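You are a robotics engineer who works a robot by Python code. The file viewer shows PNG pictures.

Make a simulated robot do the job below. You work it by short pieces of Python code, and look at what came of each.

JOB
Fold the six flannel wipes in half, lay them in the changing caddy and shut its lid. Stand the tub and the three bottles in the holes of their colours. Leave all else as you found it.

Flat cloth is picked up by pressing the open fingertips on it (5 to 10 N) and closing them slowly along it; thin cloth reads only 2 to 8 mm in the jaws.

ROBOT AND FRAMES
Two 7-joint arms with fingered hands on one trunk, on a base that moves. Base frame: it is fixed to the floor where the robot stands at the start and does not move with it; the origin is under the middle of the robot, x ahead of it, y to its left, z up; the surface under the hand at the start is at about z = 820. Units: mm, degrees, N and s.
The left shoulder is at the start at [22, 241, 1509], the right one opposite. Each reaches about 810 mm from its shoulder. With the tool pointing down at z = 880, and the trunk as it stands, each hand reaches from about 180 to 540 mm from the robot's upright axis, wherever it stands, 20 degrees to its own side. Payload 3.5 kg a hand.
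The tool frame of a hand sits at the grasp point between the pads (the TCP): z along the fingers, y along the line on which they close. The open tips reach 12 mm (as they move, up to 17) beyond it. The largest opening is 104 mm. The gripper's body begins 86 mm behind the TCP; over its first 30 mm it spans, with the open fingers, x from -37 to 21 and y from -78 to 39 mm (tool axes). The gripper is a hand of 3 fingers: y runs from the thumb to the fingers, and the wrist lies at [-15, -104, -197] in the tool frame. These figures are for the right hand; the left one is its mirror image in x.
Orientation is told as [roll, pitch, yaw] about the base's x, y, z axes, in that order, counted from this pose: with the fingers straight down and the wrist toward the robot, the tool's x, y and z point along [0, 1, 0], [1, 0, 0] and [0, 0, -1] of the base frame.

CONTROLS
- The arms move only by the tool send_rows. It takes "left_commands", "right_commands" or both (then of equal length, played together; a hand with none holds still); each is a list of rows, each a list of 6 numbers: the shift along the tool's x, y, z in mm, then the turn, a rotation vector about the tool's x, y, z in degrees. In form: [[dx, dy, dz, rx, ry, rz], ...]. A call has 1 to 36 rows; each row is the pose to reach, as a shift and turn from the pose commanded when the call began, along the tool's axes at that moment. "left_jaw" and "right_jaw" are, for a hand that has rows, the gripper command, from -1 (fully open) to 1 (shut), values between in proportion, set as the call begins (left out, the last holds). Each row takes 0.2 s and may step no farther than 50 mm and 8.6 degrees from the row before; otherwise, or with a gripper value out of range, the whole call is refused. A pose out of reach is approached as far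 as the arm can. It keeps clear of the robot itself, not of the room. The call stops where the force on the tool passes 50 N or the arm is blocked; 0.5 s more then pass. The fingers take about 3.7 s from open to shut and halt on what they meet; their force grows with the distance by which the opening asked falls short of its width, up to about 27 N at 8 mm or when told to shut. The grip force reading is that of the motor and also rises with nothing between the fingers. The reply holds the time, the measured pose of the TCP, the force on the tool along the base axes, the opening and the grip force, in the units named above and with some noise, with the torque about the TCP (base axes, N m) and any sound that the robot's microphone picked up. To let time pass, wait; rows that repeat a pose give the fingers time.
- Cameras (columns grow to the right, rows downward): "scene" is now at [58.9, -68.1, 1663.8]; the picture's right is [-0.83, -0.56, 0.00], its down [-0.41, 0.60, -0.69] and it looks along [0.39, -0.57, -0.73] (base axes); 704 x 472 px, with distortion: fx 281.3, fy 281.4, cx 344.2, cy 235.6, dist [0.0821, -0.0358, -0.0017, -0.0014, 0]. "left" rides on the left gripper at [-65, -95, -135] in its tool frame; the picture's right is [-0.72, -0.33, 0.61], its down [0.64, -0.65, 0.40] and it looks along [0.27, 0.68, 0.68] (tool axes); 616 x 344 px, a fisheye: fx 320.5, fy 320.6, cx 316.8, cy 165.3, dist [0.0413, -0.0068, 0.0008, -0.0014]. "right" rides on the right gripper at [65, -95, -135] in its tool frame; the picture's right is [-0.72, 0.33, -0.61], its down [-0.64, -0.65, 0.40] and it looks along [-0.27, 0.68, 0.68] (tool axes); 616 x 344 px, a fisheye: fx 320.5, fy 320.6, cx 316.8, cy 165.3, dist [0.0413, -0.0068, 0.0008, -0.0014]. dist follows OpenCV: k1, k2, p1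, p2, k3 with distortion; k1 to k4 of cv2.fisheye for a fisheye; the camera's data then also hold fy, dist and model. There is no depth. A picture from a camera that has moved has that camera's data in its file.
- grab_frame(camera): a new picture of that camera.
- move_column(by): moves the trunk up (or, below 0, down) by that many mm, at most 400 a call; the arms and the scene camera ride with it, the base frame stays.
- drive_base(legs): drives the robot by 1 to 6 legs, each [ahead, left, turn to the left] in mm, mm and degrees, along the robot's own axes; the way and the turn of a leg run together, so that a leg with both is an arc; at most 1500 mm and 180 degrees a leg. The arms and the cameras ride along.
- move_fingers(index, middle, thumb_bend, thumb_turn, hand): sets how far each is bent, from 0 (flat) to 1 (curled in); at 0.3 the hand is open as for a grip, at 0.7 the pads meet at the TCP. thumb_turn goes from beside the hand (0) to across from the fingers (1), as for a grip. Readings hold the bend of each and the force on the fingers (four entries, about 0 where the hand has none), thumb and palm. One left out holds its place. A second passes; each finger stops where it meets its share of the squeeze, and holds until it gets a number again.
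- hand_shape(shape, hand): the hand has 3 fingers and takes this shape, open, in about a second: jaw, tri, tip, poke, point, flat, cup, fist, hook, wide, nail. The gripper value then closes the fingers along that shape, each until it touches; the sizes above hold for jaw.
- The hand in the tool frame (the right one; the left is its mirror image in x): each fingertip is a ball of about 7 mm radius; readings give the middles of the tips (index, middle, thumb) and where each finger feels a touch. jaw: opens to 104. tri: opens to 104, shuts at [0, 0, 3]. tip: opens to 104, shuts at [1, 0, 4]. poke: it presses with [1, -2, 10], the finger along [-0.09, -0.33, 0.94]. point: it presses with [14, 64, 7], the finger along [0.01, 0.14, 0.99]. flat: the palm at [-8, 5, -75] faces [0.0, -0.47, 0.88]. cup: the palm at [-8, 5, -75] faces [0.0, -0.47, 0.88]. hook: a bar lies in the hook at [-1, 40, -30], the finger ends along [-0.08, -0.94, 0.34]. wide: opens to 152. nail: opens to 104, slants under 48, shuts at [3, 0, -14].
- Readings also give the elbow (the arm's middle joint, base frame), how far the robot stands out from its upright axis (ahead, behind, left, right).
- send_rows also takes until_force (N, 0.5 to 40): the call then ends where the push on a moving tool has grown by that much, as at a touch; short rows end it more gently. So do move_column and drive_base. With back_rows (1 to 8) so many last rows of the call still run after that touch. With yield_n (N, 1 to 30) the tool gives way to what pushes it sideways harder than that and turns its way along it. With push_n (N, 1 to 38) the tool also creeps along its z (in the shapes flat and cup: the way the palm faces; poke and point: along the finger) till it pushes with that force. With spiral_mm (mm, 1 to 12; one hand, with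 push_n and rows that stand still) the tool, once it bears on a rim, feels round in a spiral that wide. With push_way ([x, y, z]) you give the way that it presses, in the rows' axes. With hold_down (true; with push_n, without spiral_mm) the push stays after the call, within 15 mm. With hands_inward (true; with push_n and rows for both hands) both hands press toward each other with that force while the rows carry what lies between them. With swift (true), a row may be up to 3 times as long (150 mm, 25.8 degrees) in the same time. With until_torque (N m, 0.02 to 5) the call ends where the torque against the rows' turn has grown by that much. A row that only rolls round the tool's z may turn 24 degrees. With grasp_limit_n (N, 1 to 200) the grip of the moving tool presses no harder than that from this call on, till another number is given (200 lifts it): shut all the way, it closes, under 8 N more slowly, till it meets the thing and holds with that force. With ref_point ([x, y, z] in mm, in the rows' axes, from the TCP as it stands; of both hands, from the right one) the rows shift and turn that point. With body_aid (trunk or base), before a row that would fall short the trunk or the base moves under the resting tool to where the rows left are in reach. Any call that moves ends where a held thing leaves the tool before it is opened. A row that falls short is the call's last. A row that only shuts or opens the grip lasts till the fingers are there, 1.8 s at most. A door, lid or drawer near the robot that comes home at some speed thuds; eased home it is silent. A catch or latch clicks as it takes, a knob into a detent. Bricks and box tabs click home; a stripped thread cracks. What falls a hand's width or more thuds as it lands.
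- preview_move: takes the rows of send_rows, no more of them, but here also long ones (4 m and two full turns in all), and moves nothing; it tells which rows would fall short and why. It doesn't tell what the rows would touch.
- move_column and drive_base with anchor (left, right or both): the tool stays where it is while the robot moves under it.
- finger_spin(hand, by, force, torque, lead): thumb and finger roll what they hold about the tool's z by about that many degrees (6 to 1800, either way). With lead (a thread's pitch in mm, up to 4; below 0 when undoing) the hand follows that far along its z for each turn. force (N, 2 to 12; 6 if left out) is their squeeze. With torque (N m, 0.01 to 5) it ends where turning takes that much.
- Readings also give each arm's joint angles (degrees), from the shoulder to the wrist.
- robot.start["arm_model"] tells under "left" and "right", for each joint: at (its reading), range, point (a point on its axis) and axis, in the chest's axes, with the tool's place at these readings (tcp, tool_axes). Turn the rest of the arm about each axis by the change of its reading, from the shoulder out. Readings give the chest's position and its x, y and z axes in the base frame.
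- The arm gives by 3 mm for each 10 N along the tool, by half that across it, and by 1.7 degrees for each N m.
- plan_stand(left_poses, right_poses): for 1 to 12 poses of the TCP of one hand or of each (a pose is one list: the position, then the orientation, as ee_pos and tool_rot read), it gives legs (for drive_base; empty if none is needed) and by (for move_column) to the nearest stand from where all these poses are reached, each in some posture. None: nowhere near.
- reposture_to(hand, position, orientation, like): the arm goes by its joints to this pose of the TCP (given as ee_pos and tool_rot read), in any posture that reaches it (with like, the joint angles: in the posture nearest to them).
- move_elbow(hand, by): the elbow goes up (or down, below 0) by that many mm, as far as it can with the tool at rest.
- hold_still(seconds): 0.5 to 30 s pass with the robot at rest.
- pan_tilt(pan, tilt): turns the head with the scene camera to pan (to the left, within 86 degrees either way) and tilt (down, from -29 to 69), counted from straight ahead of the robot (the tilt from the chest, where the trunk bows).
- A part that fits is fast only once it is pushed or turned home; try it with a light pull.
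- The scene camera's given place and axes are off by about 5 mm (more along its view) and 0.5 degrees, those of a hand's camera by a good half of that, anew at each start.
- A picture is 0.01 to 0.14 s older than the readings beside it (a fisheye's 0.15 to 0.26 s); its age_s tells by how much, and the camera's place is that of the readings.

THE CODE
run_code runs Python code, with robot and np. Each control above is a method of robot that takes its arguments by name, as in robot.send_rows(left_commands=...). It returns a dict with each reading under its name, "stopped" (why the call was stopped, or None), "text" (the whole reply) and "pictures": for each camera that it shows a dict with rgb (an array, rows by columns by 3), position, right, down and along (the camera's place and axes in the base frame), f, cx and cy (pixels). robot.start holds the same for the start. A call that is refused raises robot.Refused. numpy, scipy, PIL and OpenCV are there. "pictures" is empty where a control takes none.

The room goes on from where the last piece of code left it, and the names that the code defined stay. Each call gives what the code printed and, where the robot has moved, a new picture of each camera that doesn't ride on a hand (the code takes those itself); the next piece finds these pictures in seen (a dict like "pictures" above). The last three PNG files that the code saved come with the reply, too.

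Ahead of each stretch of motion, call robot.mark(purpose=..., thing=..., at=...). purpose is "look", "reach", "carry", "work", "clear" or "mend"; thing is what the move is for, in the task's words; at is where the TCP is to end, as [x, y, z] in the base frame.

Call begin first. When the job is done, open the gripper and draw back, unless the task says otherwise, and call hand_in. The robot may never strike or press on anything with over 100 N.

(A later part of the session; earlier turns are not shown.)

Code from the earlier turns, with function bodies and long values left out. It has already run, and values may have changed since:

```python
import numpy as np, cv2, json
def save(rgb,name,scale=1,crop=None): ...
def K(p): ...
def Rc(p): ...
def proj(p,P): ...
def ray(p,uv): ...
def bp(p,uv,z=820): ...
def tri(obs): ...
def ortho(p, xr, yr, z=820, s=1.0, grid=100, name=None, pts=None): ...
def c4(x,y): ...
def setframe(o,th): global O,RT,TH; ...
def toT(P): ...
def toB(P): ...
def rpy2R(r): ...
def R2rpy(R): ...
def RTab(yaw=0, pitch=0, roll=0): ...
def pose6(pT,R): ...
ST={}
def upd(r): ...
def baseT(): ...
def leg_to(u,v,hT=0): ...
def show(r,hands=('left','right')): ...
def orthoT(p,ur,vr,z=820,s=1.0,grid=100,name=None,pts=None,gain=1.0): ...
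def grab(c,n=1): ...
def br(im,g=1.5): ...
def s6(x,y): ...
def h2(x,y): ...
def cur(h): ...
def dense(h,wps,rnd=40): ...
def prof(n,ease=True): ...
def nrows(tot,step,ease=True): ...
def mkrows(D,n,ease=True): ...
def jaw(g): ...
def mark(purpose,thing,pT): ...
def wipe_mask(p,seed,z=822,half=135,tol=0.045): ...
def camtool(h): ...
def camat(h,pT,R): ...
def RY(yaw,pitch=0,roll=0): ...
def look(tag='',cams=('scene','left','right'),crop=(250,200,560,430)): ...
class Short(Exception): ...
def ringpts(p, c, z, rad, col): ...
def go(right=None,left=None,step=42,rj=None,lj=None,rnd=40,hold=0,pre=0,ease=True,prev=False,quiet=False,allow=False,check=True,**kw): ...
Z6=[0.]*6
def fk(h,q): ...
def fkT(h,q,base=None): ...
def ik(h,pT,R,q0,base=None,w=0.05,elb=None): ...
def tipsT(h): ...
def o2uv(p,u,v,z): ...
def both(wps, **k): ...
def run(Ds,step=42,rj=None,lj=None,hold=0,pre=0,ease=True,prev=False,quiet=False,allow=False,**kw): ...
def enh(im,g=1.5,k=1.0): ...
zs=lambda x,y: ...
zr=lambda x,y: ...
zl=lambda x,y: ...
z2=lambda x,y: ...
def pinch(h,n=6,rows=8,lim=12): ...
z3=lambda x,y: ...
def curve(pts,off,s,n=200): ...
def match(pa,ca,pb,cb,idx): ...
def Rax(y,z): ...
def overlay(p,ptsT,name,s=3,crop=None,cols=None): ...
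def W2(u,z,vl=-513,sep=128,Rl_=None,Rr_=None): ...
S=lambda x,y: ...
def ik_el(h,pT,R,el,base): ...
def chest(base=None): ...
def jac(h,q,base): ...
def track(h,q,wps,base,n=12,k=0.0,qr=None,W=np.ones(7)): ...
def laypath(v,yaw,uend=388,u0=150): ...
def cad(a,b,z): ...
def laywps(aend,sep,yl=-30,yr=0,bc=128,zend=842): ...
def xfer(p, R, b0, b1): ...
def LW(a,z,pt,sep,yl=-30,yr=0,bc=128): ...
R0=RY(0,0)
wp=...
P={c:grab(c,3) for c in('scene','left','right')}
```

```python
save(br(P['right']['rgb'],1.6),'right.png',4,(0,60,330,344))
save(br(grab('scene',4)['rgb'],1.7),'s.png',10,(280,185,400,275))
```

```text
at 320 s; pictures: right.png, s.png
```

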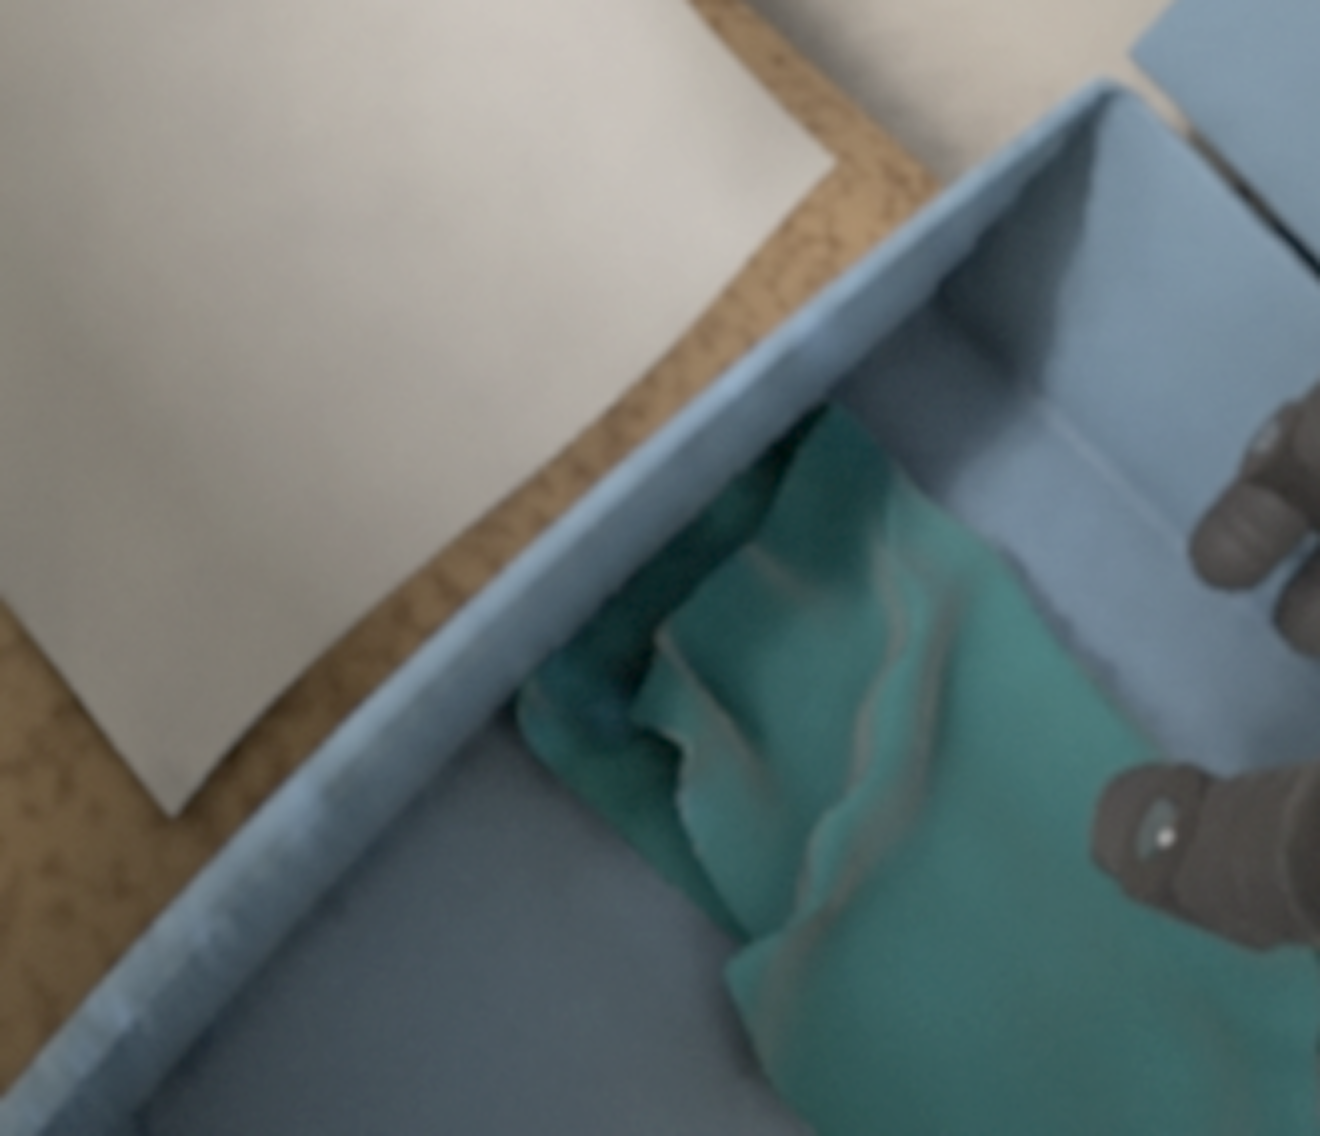

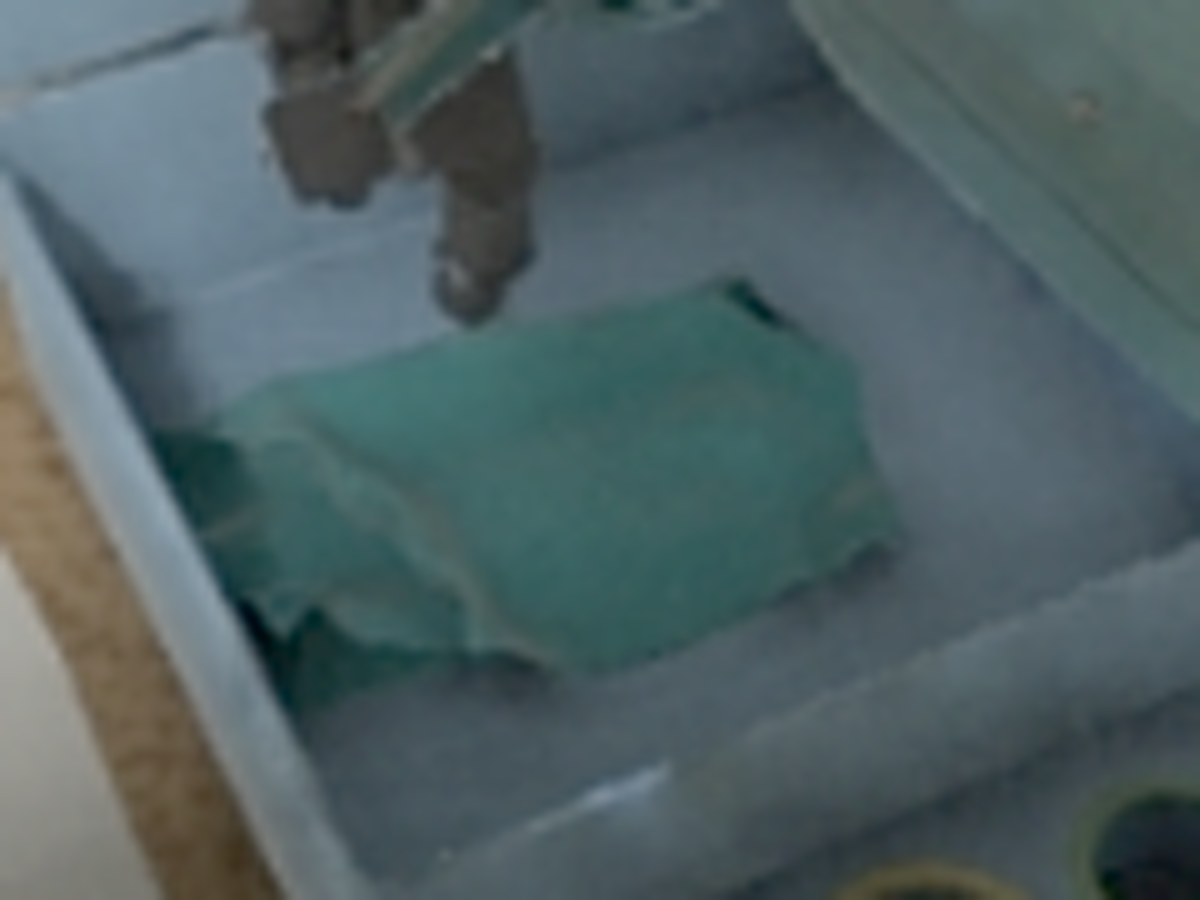

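```python
mark('mend','teal wipe',[332,-912,838])
R0=RY(0,0)
go(right=[([325,-860,890],R0),([322,-870,842],R0)],step=30,rnd=20)
r=robot.send_rows(right_commands=[Z6]*4,push_n=3);show(r,['right'])
p,R=cur('right')
go(right=[(p+[10,-42,0],R)],step=14,push_n=3,hold_down=True)
go(left=[([345,-690,950],RY(-26,0)),([332,-785,935],RY(-30,0)),([330,-788,885],RY(-30,0))],step=36,lj=jaw(10),rnd=25)
P={c:grab(c,3) for c in('scene','left','right')}
for c in P: orthoT(P[c],(230,450),(-990,-700),830,3,50,name=c+'_o.png',gain=1.8)
```

```text
t 322.1 stopped None base [-180.4 -542.5  -21.4] chest z 1261.1 out [660.0, 240.0, 500.0, 370.0]
  right T [ 322.7 -870.8  842. ] rpyT [-0.2  0.   0.1] F [ 0.  -0.1  0.4] gap 30.0 grip 0.0 elbowT [ -60.9 -904.2 1035. ]
t 323.3 stopped None base [-180.4 -542.5  -21.4] chest z 1261.1 out [660.0, 240.0, 500.0, 370.0]
  right T [ 322.  -870.8  838.9] rpyT [-0.2  0.   0.1] F [ 0.1 -0.1  1.3] gap 30.0 grip 0.0 elbowT [ -62.2 -903.5 1034. ]
  > left_mean force: [-0.81, -0.8, 0.58]
  > right_mean force: [0.14, -0.14, 0.81]
t 324.7 stopped None base [-180.4 -542.5  -21.4] chest z 1261.1 out [680.0, 240.0, 500.0, 370.0]
  right T [ 332.2 -913.3  838.7] rpyT [-0.2 -0.1  0.1] F [-0.4  0.9  2.7] gap 28.8 grip 0.0 elbowT [ -52.3 -915.1 1049. ]
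t 327.5 stopped None base [-180.4 -542.5  -21.4] chest z 1260.5 out [680.0, 240.0, 300.0, 370.0]
  left T [ 330.5 -788.   884.1] rpyT [  0.3   0.3 -30. ] F [0.4 0.1 1.1] gap 9.0 grip 0.0 elbowT [ 166.2 -457.2 1082. ]
at 328 s; pictures: scene, scene_o.png, left_o.png, right_o.png
```

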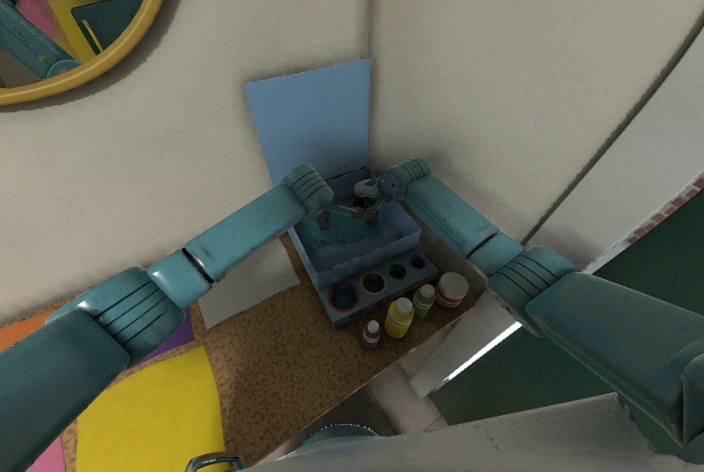

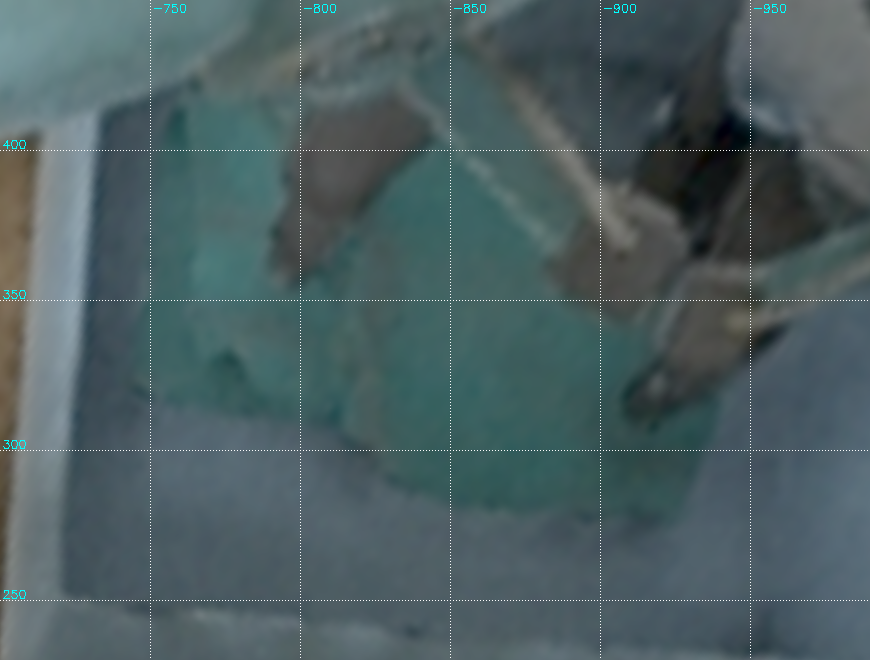

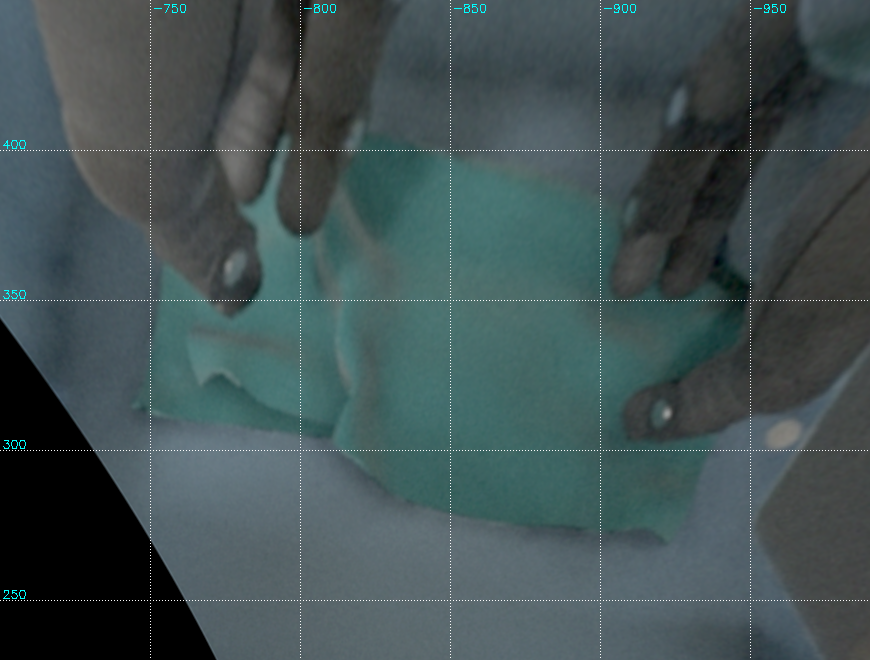

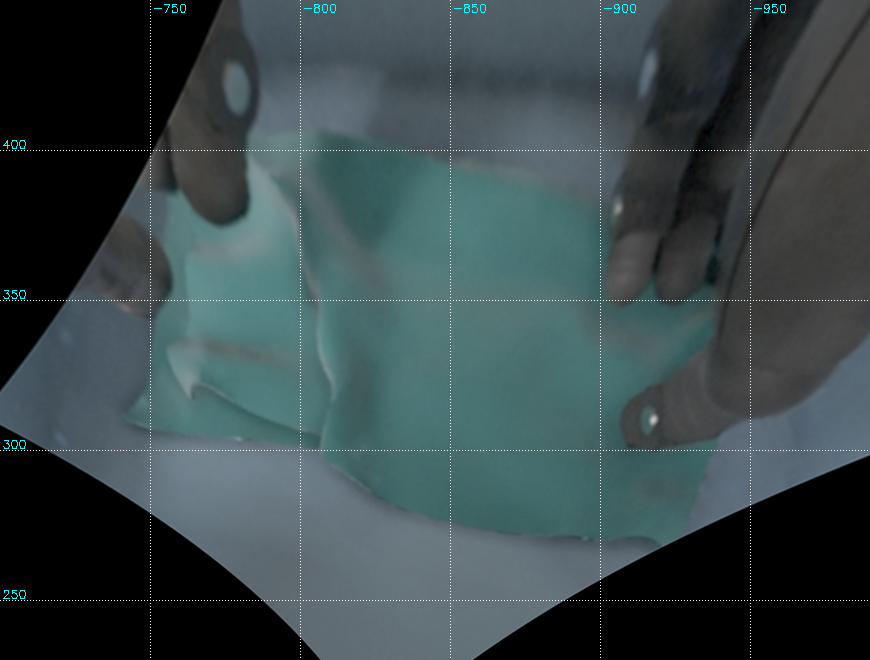

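```python
p,R=cur('left')
go(left=[([342,-787,842],R)],step=22)
r=robot.send_rows(left_commands=[Z6]*4,push_n=3);show(r,['left'])
p,R=cur('left')
go(left=[(p+[-20,20,0],R)],step=9,push_n=3)
pl,Rl=cur('left');pr,Rr=cur('right')
mark('clear','teal wipe',[345,-900,930])
both([(pl+[0,0,45],Rl,pr+[0,0,45],Rr),(np.array([345,-750,945]),Rl,np.array([345,-895,935]),Rr)],step=30)
P={c:grab(c,3) for c in('scene','left','right')}
for c in P: orthoT(P[c],(230,450),(-990,-700),830,3,50,name=c+'_o.png',gain=1.8)
```

```text
t 328.4 stopped None base [-180.4 -542.5  -21.4] chest z 1260.3 out [680.0, 240.0, 300.0, 370.0]
  left T [ 341.8 -787.2  842.4] rpyT [  0.3   0.4 -30. ] F [-0.1 -0.3  1.2] gap 9.0 grip 0.0 elbowT [ 168.3 -463.9 1090. ]
t 329.4 stopped None base [-180.4 -542.5  -21.4] chest z 1260.6 out [680.0, 240.0, 300.0, 370.0]
  left T [ 341.6 -786.6  840.5] rpyT [  0.3   0.3 -29.9] F [-0.3 -0.3  1.2] gap 9.0 grip 0.0 elbowT [ 168.  -462.9 1089. ]
  > left_mean force: [-0.58, 0.0, 1.15]
  > right_mean force: [-0.11, -0.01, 3.21]
t 330.9 stopped None base [-180.4 -542.5  -21.4] chest z 1260.6 out [680.0, 240.0, 300.0, 370.0]
  left T [ 321.6 -766.6  838.4] rpyT [  0.2   0.1 -30. ] F [ 0.3 -0.9  2.7] gap 9.0 grip 0.1 elbowT [ 171.3 -433.6 1074. ]
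t 332.3 stopped None base [-180.4 -542.5  -21.4] chest z 1260.2 out [680.0, 240.0, 330.0, 370.0]
  left T [ 345.6 -749.3  944.3] rpyT [  0.2   0.2 -29.9] F [-0.2 -0.4  0. ] gap 9.9 grip 0.0 elbowT [ 205.5 -412.3 1112. ]
  right T [ 345.1 -895.   934.2] rpyT [-0.3 -0.1  0.1] F [-0.1 -0.1 -0.1] gap 31.4 grip 0.0 elbowT [ -32.8 -923.6 1071. ]
at 332 s; pictures: scene, scene_o.png, left_o.png, right_o.png
```

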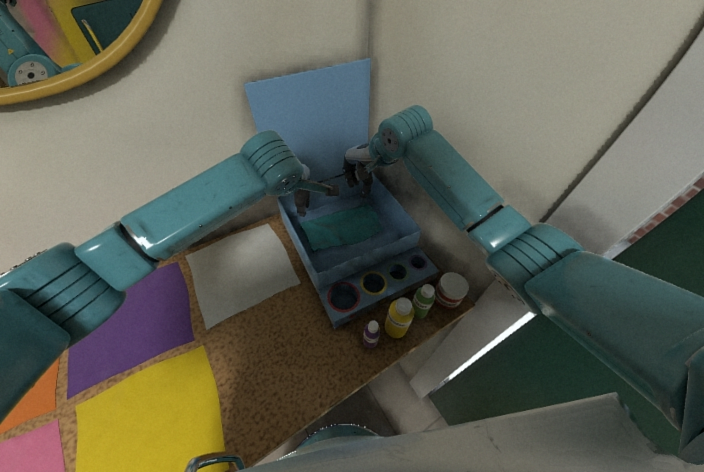

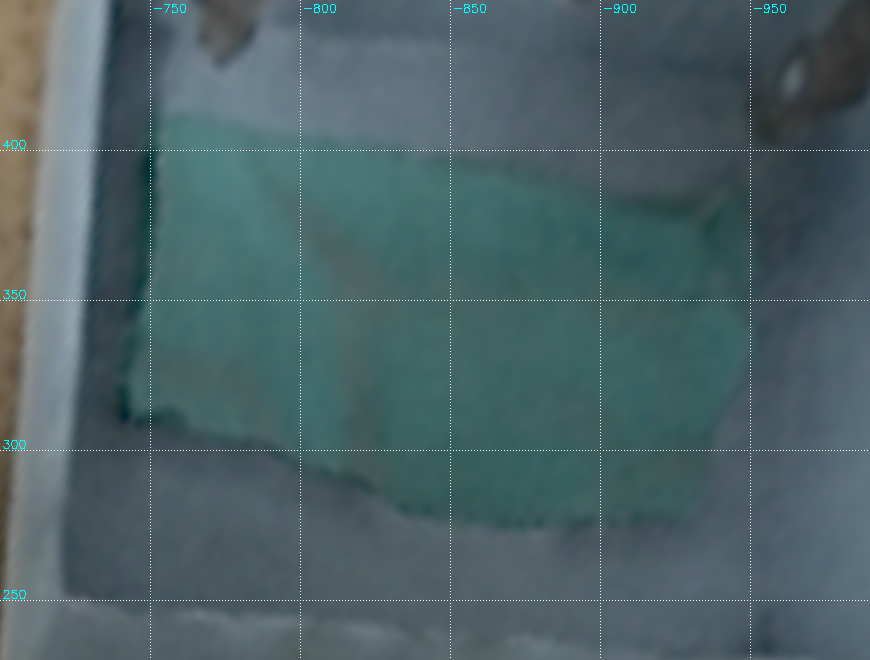

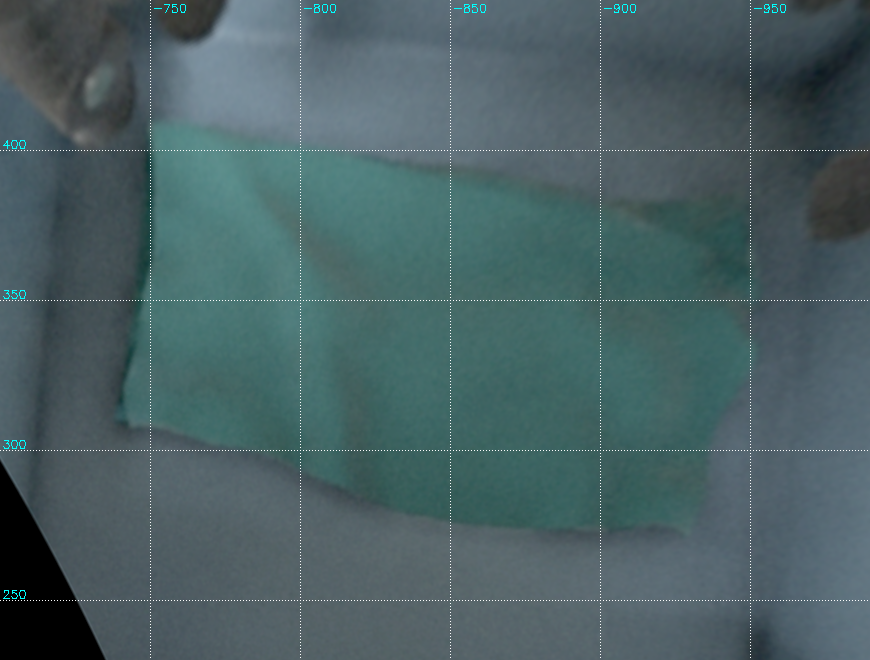

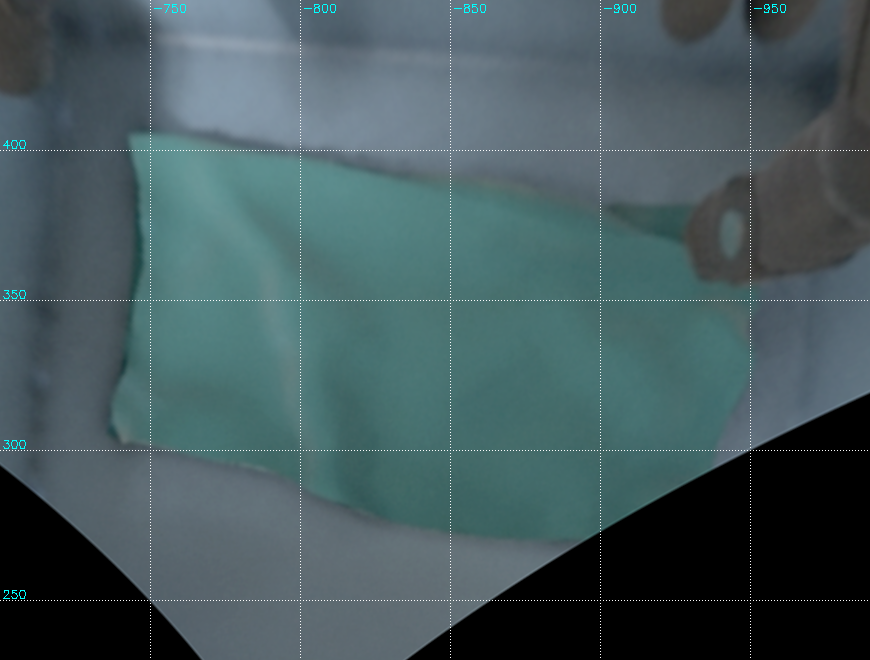

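```python
P={c:grab(c,8) for c in('scene','left','right')}
def zoomT(p,pT,half,s,name,g=1.8):
    uv=proj(p,toB(pT))[0].astype(int);H,W=p['rgb'].shape[:2]
    x0,y0=max(uv[0]-half,0),max(uv[1]-half,0);im=p['rgb'][y0:min(uv[1]+half,H),x0:min(uv[0]+half,W)].astype(float)
    lo,hi=np.percentile(im,0.5),np.percentile(im,99.5);im=np.clip((im-lo)/(hi-lo),0,1)*255
    save(im.astype(np.uint8),name,s);print(name,x0,y0)
zoomT(P['left'],[335,-920,830],80,6,'left.png');zoomT(P['right'],[335,-920,830],110,5,'right.png');zoomT(P['scene'],[335,-900,830],35,14,'s.png')
```

```text
left.png 413 9
right.png 139 178
s.png 325 184
at 332 s; pictures: left.png, right.png, s.png
```

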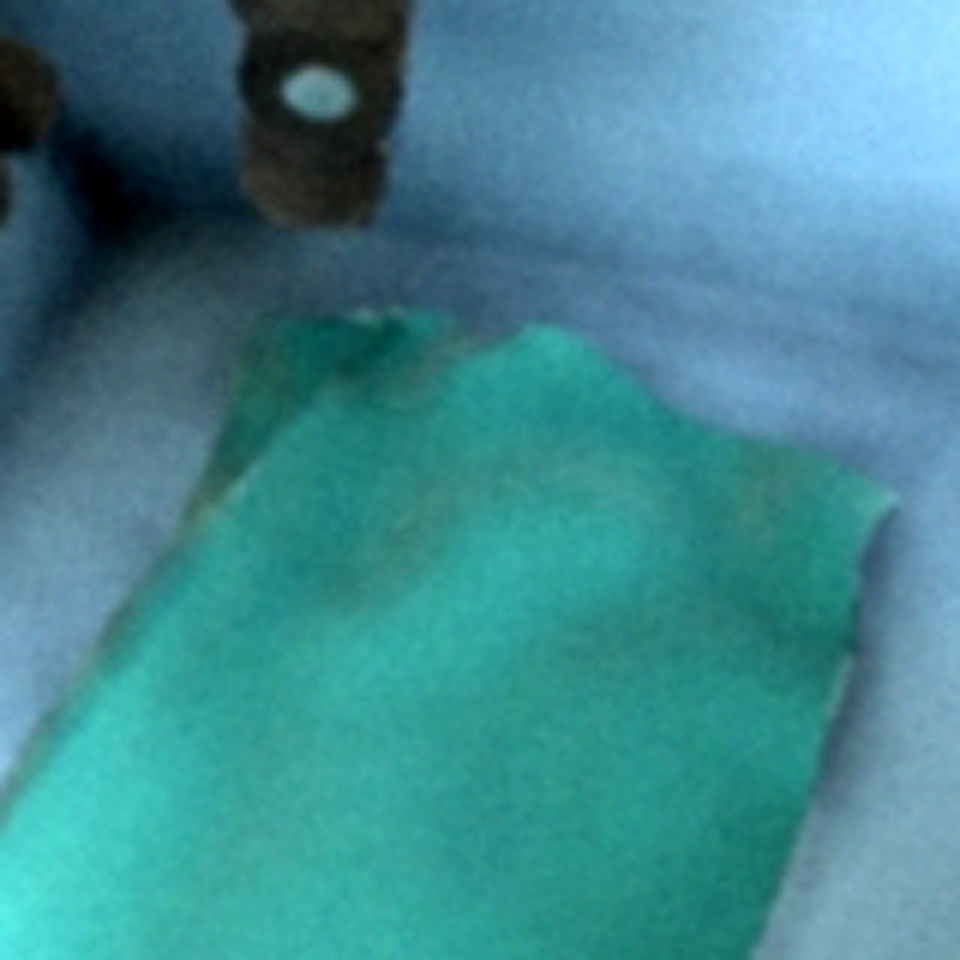

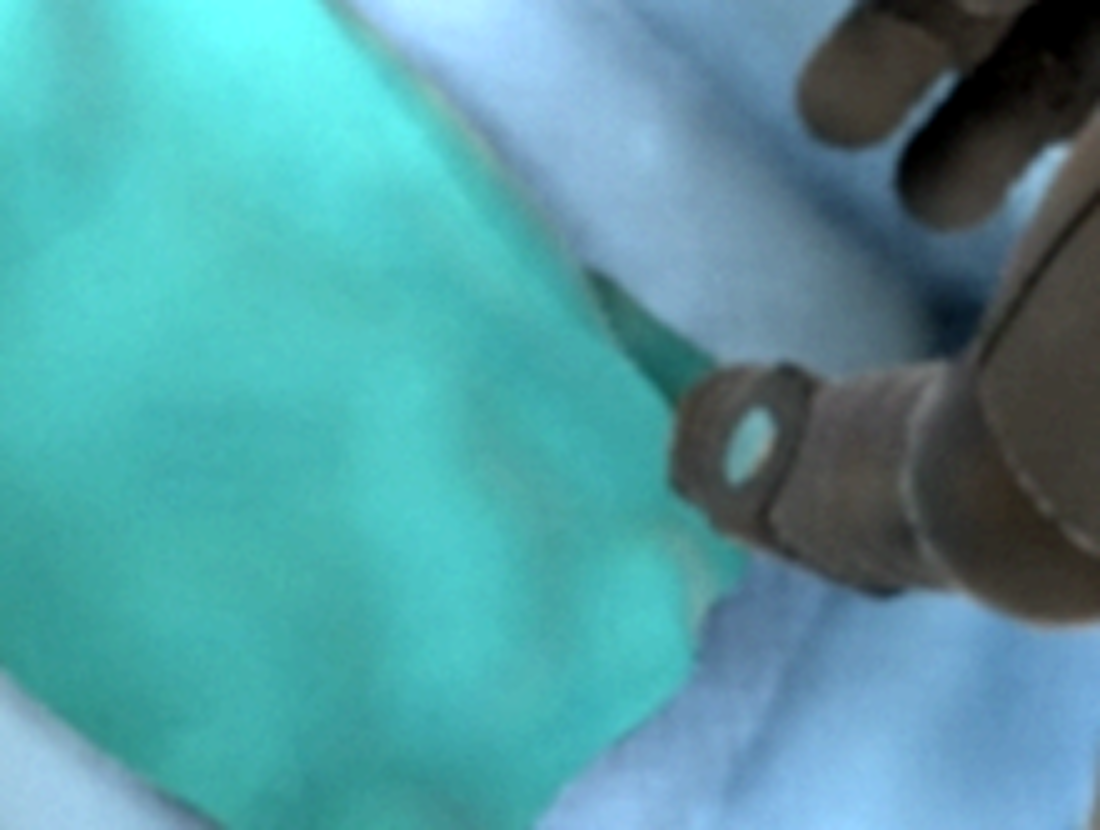

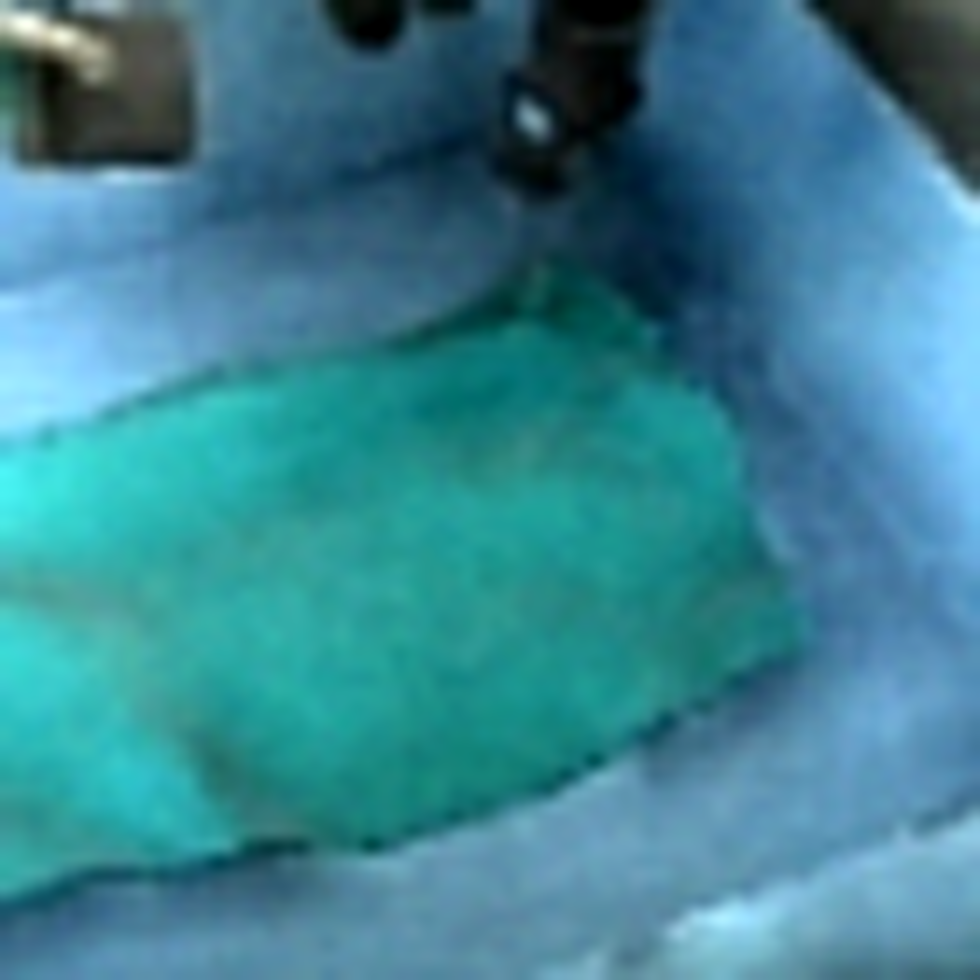

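```python
Rl=RY(-15,0);Rr=RY(4,0)
mark('reach','white wipe',[350.5,-658,836])
both([(np.array([352,-540,945]),RY(-17,0),np.array([350,-688,945]),RY(3,0)),(np.array([354,-509,885]),Rl,np.array([350.5,-658,885]),Rr)],step=40,lj=jaw(34),rj=jaw(34),rnd=30)
P={c:grab(c,3) for c in('scene','left','right')}
for c in P: orthoT(P[c],(220,490),(-720,-440),822,2.5,50,name=c+'_o.png',gain=1.2)
```

```text
t 334.6 stopped None base [-180.4 -542.5  -21.4] chest z 1260.4 out [600.0, 240.0, 520.0, 300.0]
  left T [ 353.8 -509.5  884.1] rpyT [ -0.3  -0.1 -15.1] F [-0.1 -0.   1.3] gap 33.0 grip 0.1 elbowT [ 168.4 -201.7 1093. ]
  right T [ 349.8 -657.9  884.8] rpyT [-0.1  0.1  4.1] F [ 0.8 -0.1  0.1] gap 34.4 grip 0.1 elbowT [  15.4 -837.1 1082. ]
at 335 s; pictures: scene, scene_o.png, left_o.png, right_o.png
```

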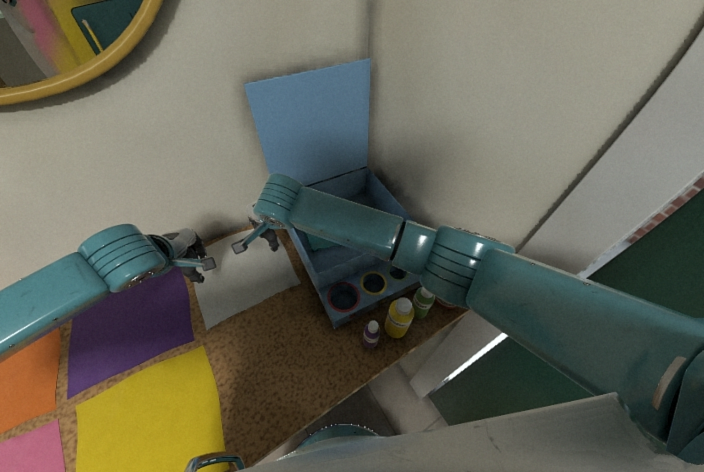

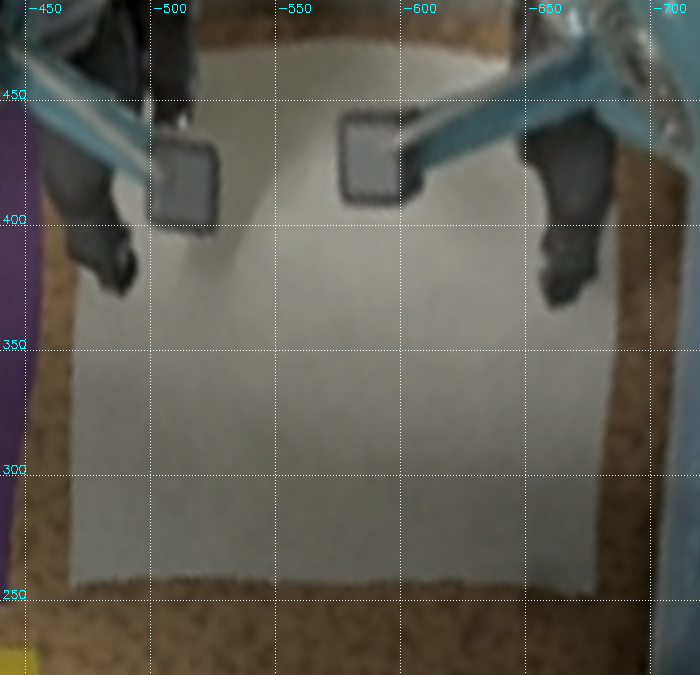

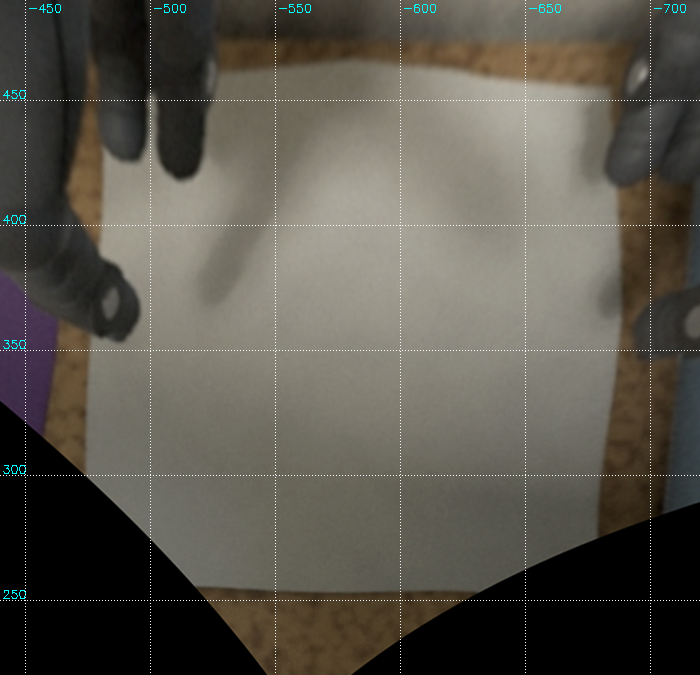

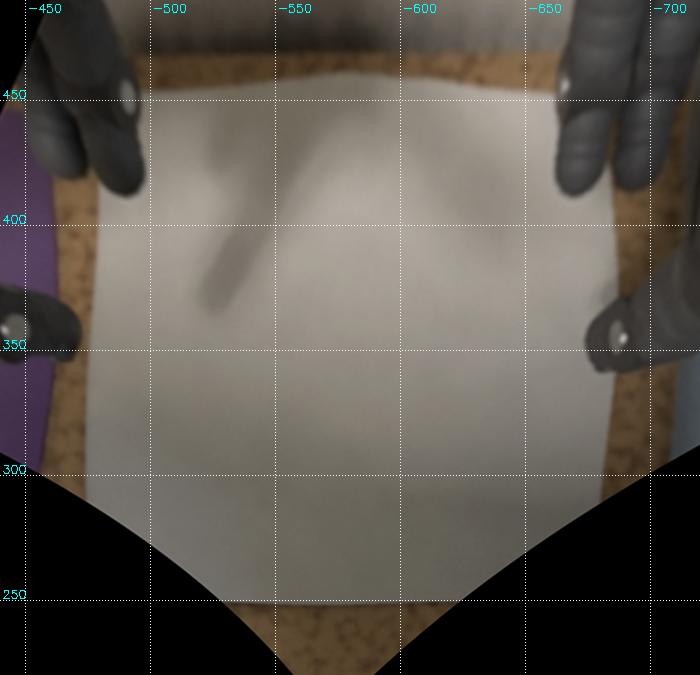

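```python
both([(np.array([354.5,-508,834.5]),Rl,np.array([352,-656,834.5]),Rr)],step=24)
mark('work','white wipe',[340,-655,940])
pinch(('left','right'))
both([(np.array([354,-509,870]),Rl,np.array([352,-655,870]),Rr),(np.array([340,-509.5,940]),RY(-17,-4),np.array([338,-654.5,940]),RY(3,-4))],step=22)
P=look(crop=(150,170,330,340));print(ST['right_fingertips'],ST['left_fingertips'])
```

```text
t 335.8 stopped None base [-180.4 -542.5  -21.4] chest z 1261.1 out [610.0, 240.0, 510.0, 300.0]
  left T [ 354.8 -508.7  834.9] rpyT [  0.2  -0.2 -15.1] F [-0.2 -0.4  1.4] gap 33.0 grip 0.1 elbowT [ 158.2 -209.1 1077. ]
  right T [ 352.2 -656.   834. ] rpyT [ 0.3 -0.1  4.1] F [0.2 0.2 0.6] gap 34.4 grip 0.0 elbowT [  22.5 -832.8 1091. ]
pressed at [832.2, 832.2] [4.0, 7.2] tries 1
t 340.2 stopped None base [-180.4 -542.5  -21.4] chest z 1261.1 out [590.0, 240.0, 510.0, 300.0]
  left T [ 354.4 -509.   830.6] rpyT [  0.1  -0.2 -15.1] F [-1.  -0.1  4.8] gap 2.7 grip 12.0 elbowT [ 157.5 -210.4 1075. ]
  right T [ 352.7 -655.3  831.8] rpyT [ 0.4 -0.3  4.2] F [-0.5  0.5  7.1] gap 0.8 grip 12.3 elbowT [  21.9 -830.9 1090. ]
  > left_mean force: [-0.89, 0.22, 5.23]
  > right_mean force: [-0.41, -0.02, 5.76]
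  tips [[-5.6, 8.4, 1.9], [9.3, -1.8, 1.3], [-0.6, -0.9, 0.4]] [0.71, 0.73, 0.73, 1.0]
  tips [[4.8, 2.0, 1.9], [-11.2, -1.3, 3.5], [1.0, -11.4, 1.3]] [0.72, 0.72, 0.66, 1.0]
t 341.2 stopped stopped in row 3 (left hand): the held thing left the tool; the commanded pose is now the measured one base [-180.4 -542.5  -21.4] chest z 1260.2 out [590.0, 240.0, 510.0, 290.0]
  left T [ 352.8 -508.   867.8] rpyT [  0.3   0.  -15.1] F [-0.3  0.2  0.2] gap 0.0 grip 0.0 elbowT [ 163.7 -203.2 1087. ]
  right T [ 350.1 -655.   867.6] rpyT [-0.2  0.   3.6] F [ 0.4  0.4 -0.1] gap 0.0 grip 12.2 elbowT [  30.4 -848.1 1108. ]
time: 341.2
left_ee_pos: [595.7, -846.6, 867.8]
left_tool_rot: [0.3, 0.0, -32.6]
left_wrist_force: [-0.2, 0.3, 0.2]
left_moment: [-0.02, 0.01, -0.02]
left_finger_gap: 0.0
left_grip_force: 0.0
left_shape: jaw
left_bend: [0.69, 0.71, 0.7, 1.0]
left_finger forces: [0.0, 0.1, 0.0, 0.0, 0.0, 0.1]
left_fingertips: [[-5.4, 8.8, 4.0], [11.2, 1.2, 3.5], [-0.8, -3.9, 1.1]]
left_joint angles: [42.5, 46.2, -61.3, 109.2, 20.4, -72.1, 66.2]
left_elbow: [507.0, -499.0, 1087.0]
right_ee_pos: [548.9, -986.0, 867
Traceback (most recent call last):
  File "code112", line 4, in <module>
    both([(np.array([354,-509,870]),Rl,np.array([352,-655,870]),Rr),(np.array([340,-509.5,940]),RY(-17,-4),np.array([338,-654.5,940]),RY(3,-4))],step=22)
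    ~~~~^^^^^^^^^^^^^^^^^^^^^^^^^^^^^^^^^^^^^^^^^^^^^^^^^^^^^^^^^^^^^^^^^^^^^^^^^^^^^^^^^^^^^^^^^^^^^^^^^^^^^^^^^^^^^^^^^^^^^^^^^^^^^^^^^^^^^^^^^^^^^^^^^
  File "code47", line 15, in both
    return run(Ds,**k)
  File "code47", line 28, in run
    print(r['text'][:500]); raise Short('move ended short')
                            ^^^^^^^^^^^^^^^^^^^^^^^^^^^^^^^
Short: move ended short
at 341 s; pictures: scene
```

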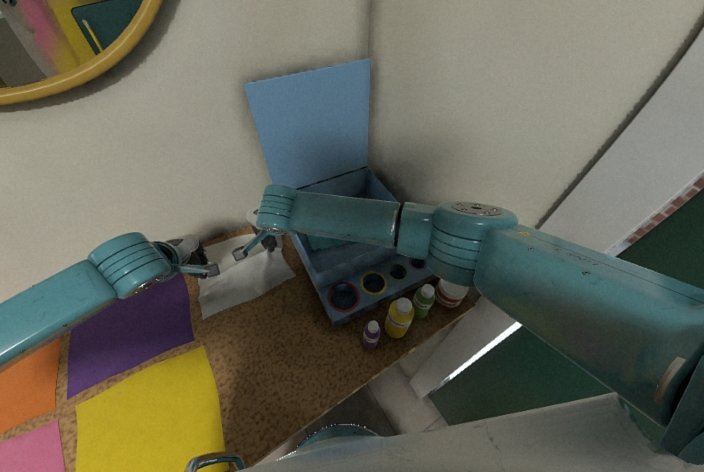

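```python
P=look(crop=(150,170,330,340))
orthoT(P['left'],(220,490),(-720,-440),822,2.5,50,name='l_o.png',gain=1.2)
```

```text
at 341 s; pictures: left.png, right.png, l_o.png
```

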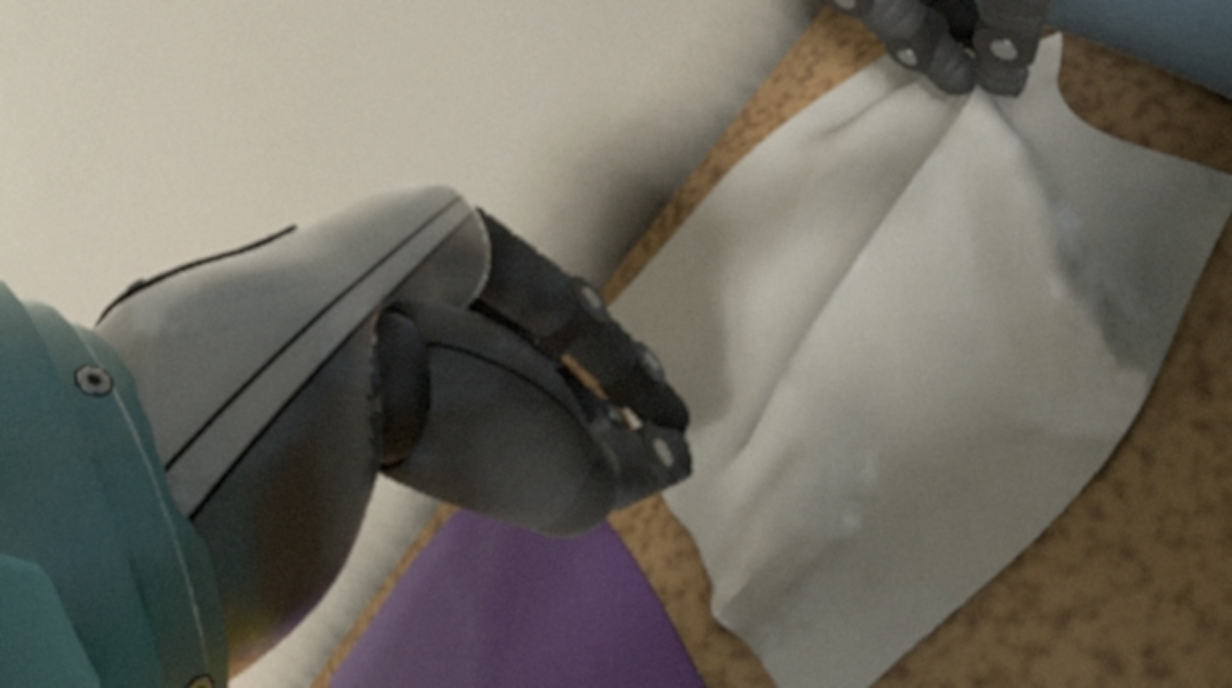

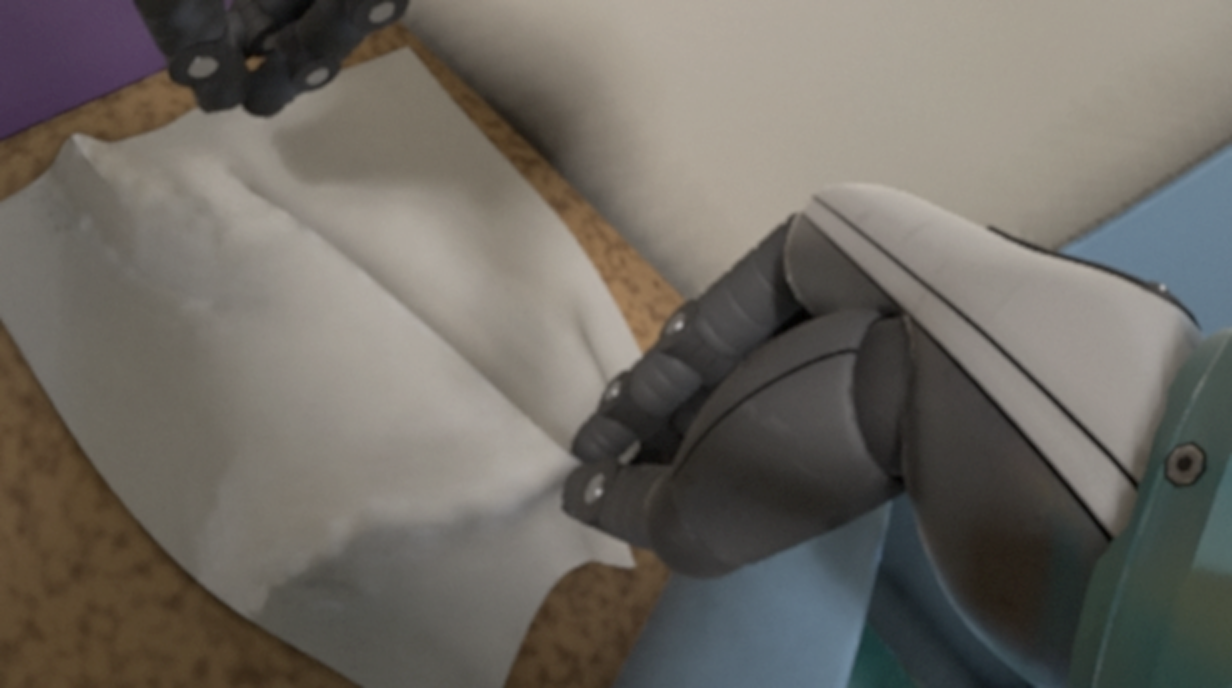

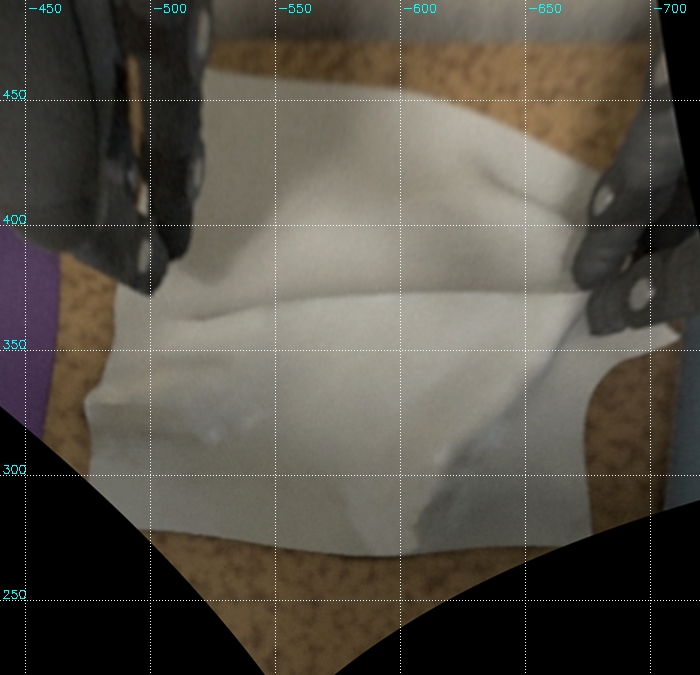

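```python
def pinch(h,n=8,rows=8,lim=12):
    hs=[h] if isinstance(h,str) else list(h)
    for k in range(4):
        r=robot.send_rows(**{x+'_commands':[Z6]*(5 if k==0 else 2) for x in hs},push_n=n);upd(r)
        f=[ST[x+'_wrist_force'][2] for x in hs]
        if 'out of reach' in r['text']: print(r['text'][:300]);raise Short('press out of reach')
        if min(f)>n-1.6: break
    else: raise Short('no press '+str(f))
    print('pressed at',[round(float(cur(x)[0][2]),1) for x in hs],f,'tries',k+1,[ST[x+'_finger forces'] for x in hs])
    r=robot.send_rows(**{x+'_commands':[Z6]*rows for x in hs},**{x+'_jaw':1 for x in hs},push_n=n,grasp_limit_n=lim);show(r,hs)
    ok=True
    for x in hs:
        t=ST[x+'_fingertips'];m=min(t[0][1],t[1][1])-t[2][1];print('  tips',t,'margin',round(m,1),ST[x+'_finger forces']);ok&=m>3
    return ok
mark('mend','white wipe',[358,-510,832])
go(left=[([358,-510,835],Rl)],step=10,lj=jaw(36),pre=2)
print(pinch('left'))
P=look(crop=(150,170,330,340))
```

```text
t 343.8 stopped None base [-180.4 -542.5  -21.4] chest z 1260.2 out [590.0, 240.0, 500.0, 290.0]
  left T [ 358.2 -510.1  834.5] rpyT [  0.3   0.  -15.1] F [-0.3  0.1  1.3] gap 36.3 grip 0.0 elbowT [ 159.1 -212.  1074. ]
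pressed at [832.0] [10.3] tries 1 [[0.0, 0.0, 0.0, 0.0, 0.0, 0.0]]
t 349.1 stopped None base [-180.4 -542.5  -21.4] chest z 1260.2 out [590.0, 240.0, 500.0, 290.0]
  left T [ 360.  -511.5  832.2] rpyT [ -0.4  -0.5 -15.1] F [ 1.6 -2.   9. ] gap 2.2 grip 12.3 elbowT [ 157.2 -212.6 1073. ]
  > left_mean force: [1.29, -0.61, 7.6]
  > right_mean force: [0.22, 0.02, 0.19]
  tips [[-6.0, 4.9, 3.1], [10.4, -0.8, 3.2], [-0.2, -10.0, 1.5]] margin 9.2 [0.0, 0.0, 0.0, 0.1, 0.0, 0.0]
True
at 349 s; pictures: scene, s.png, left.png, right.png
```

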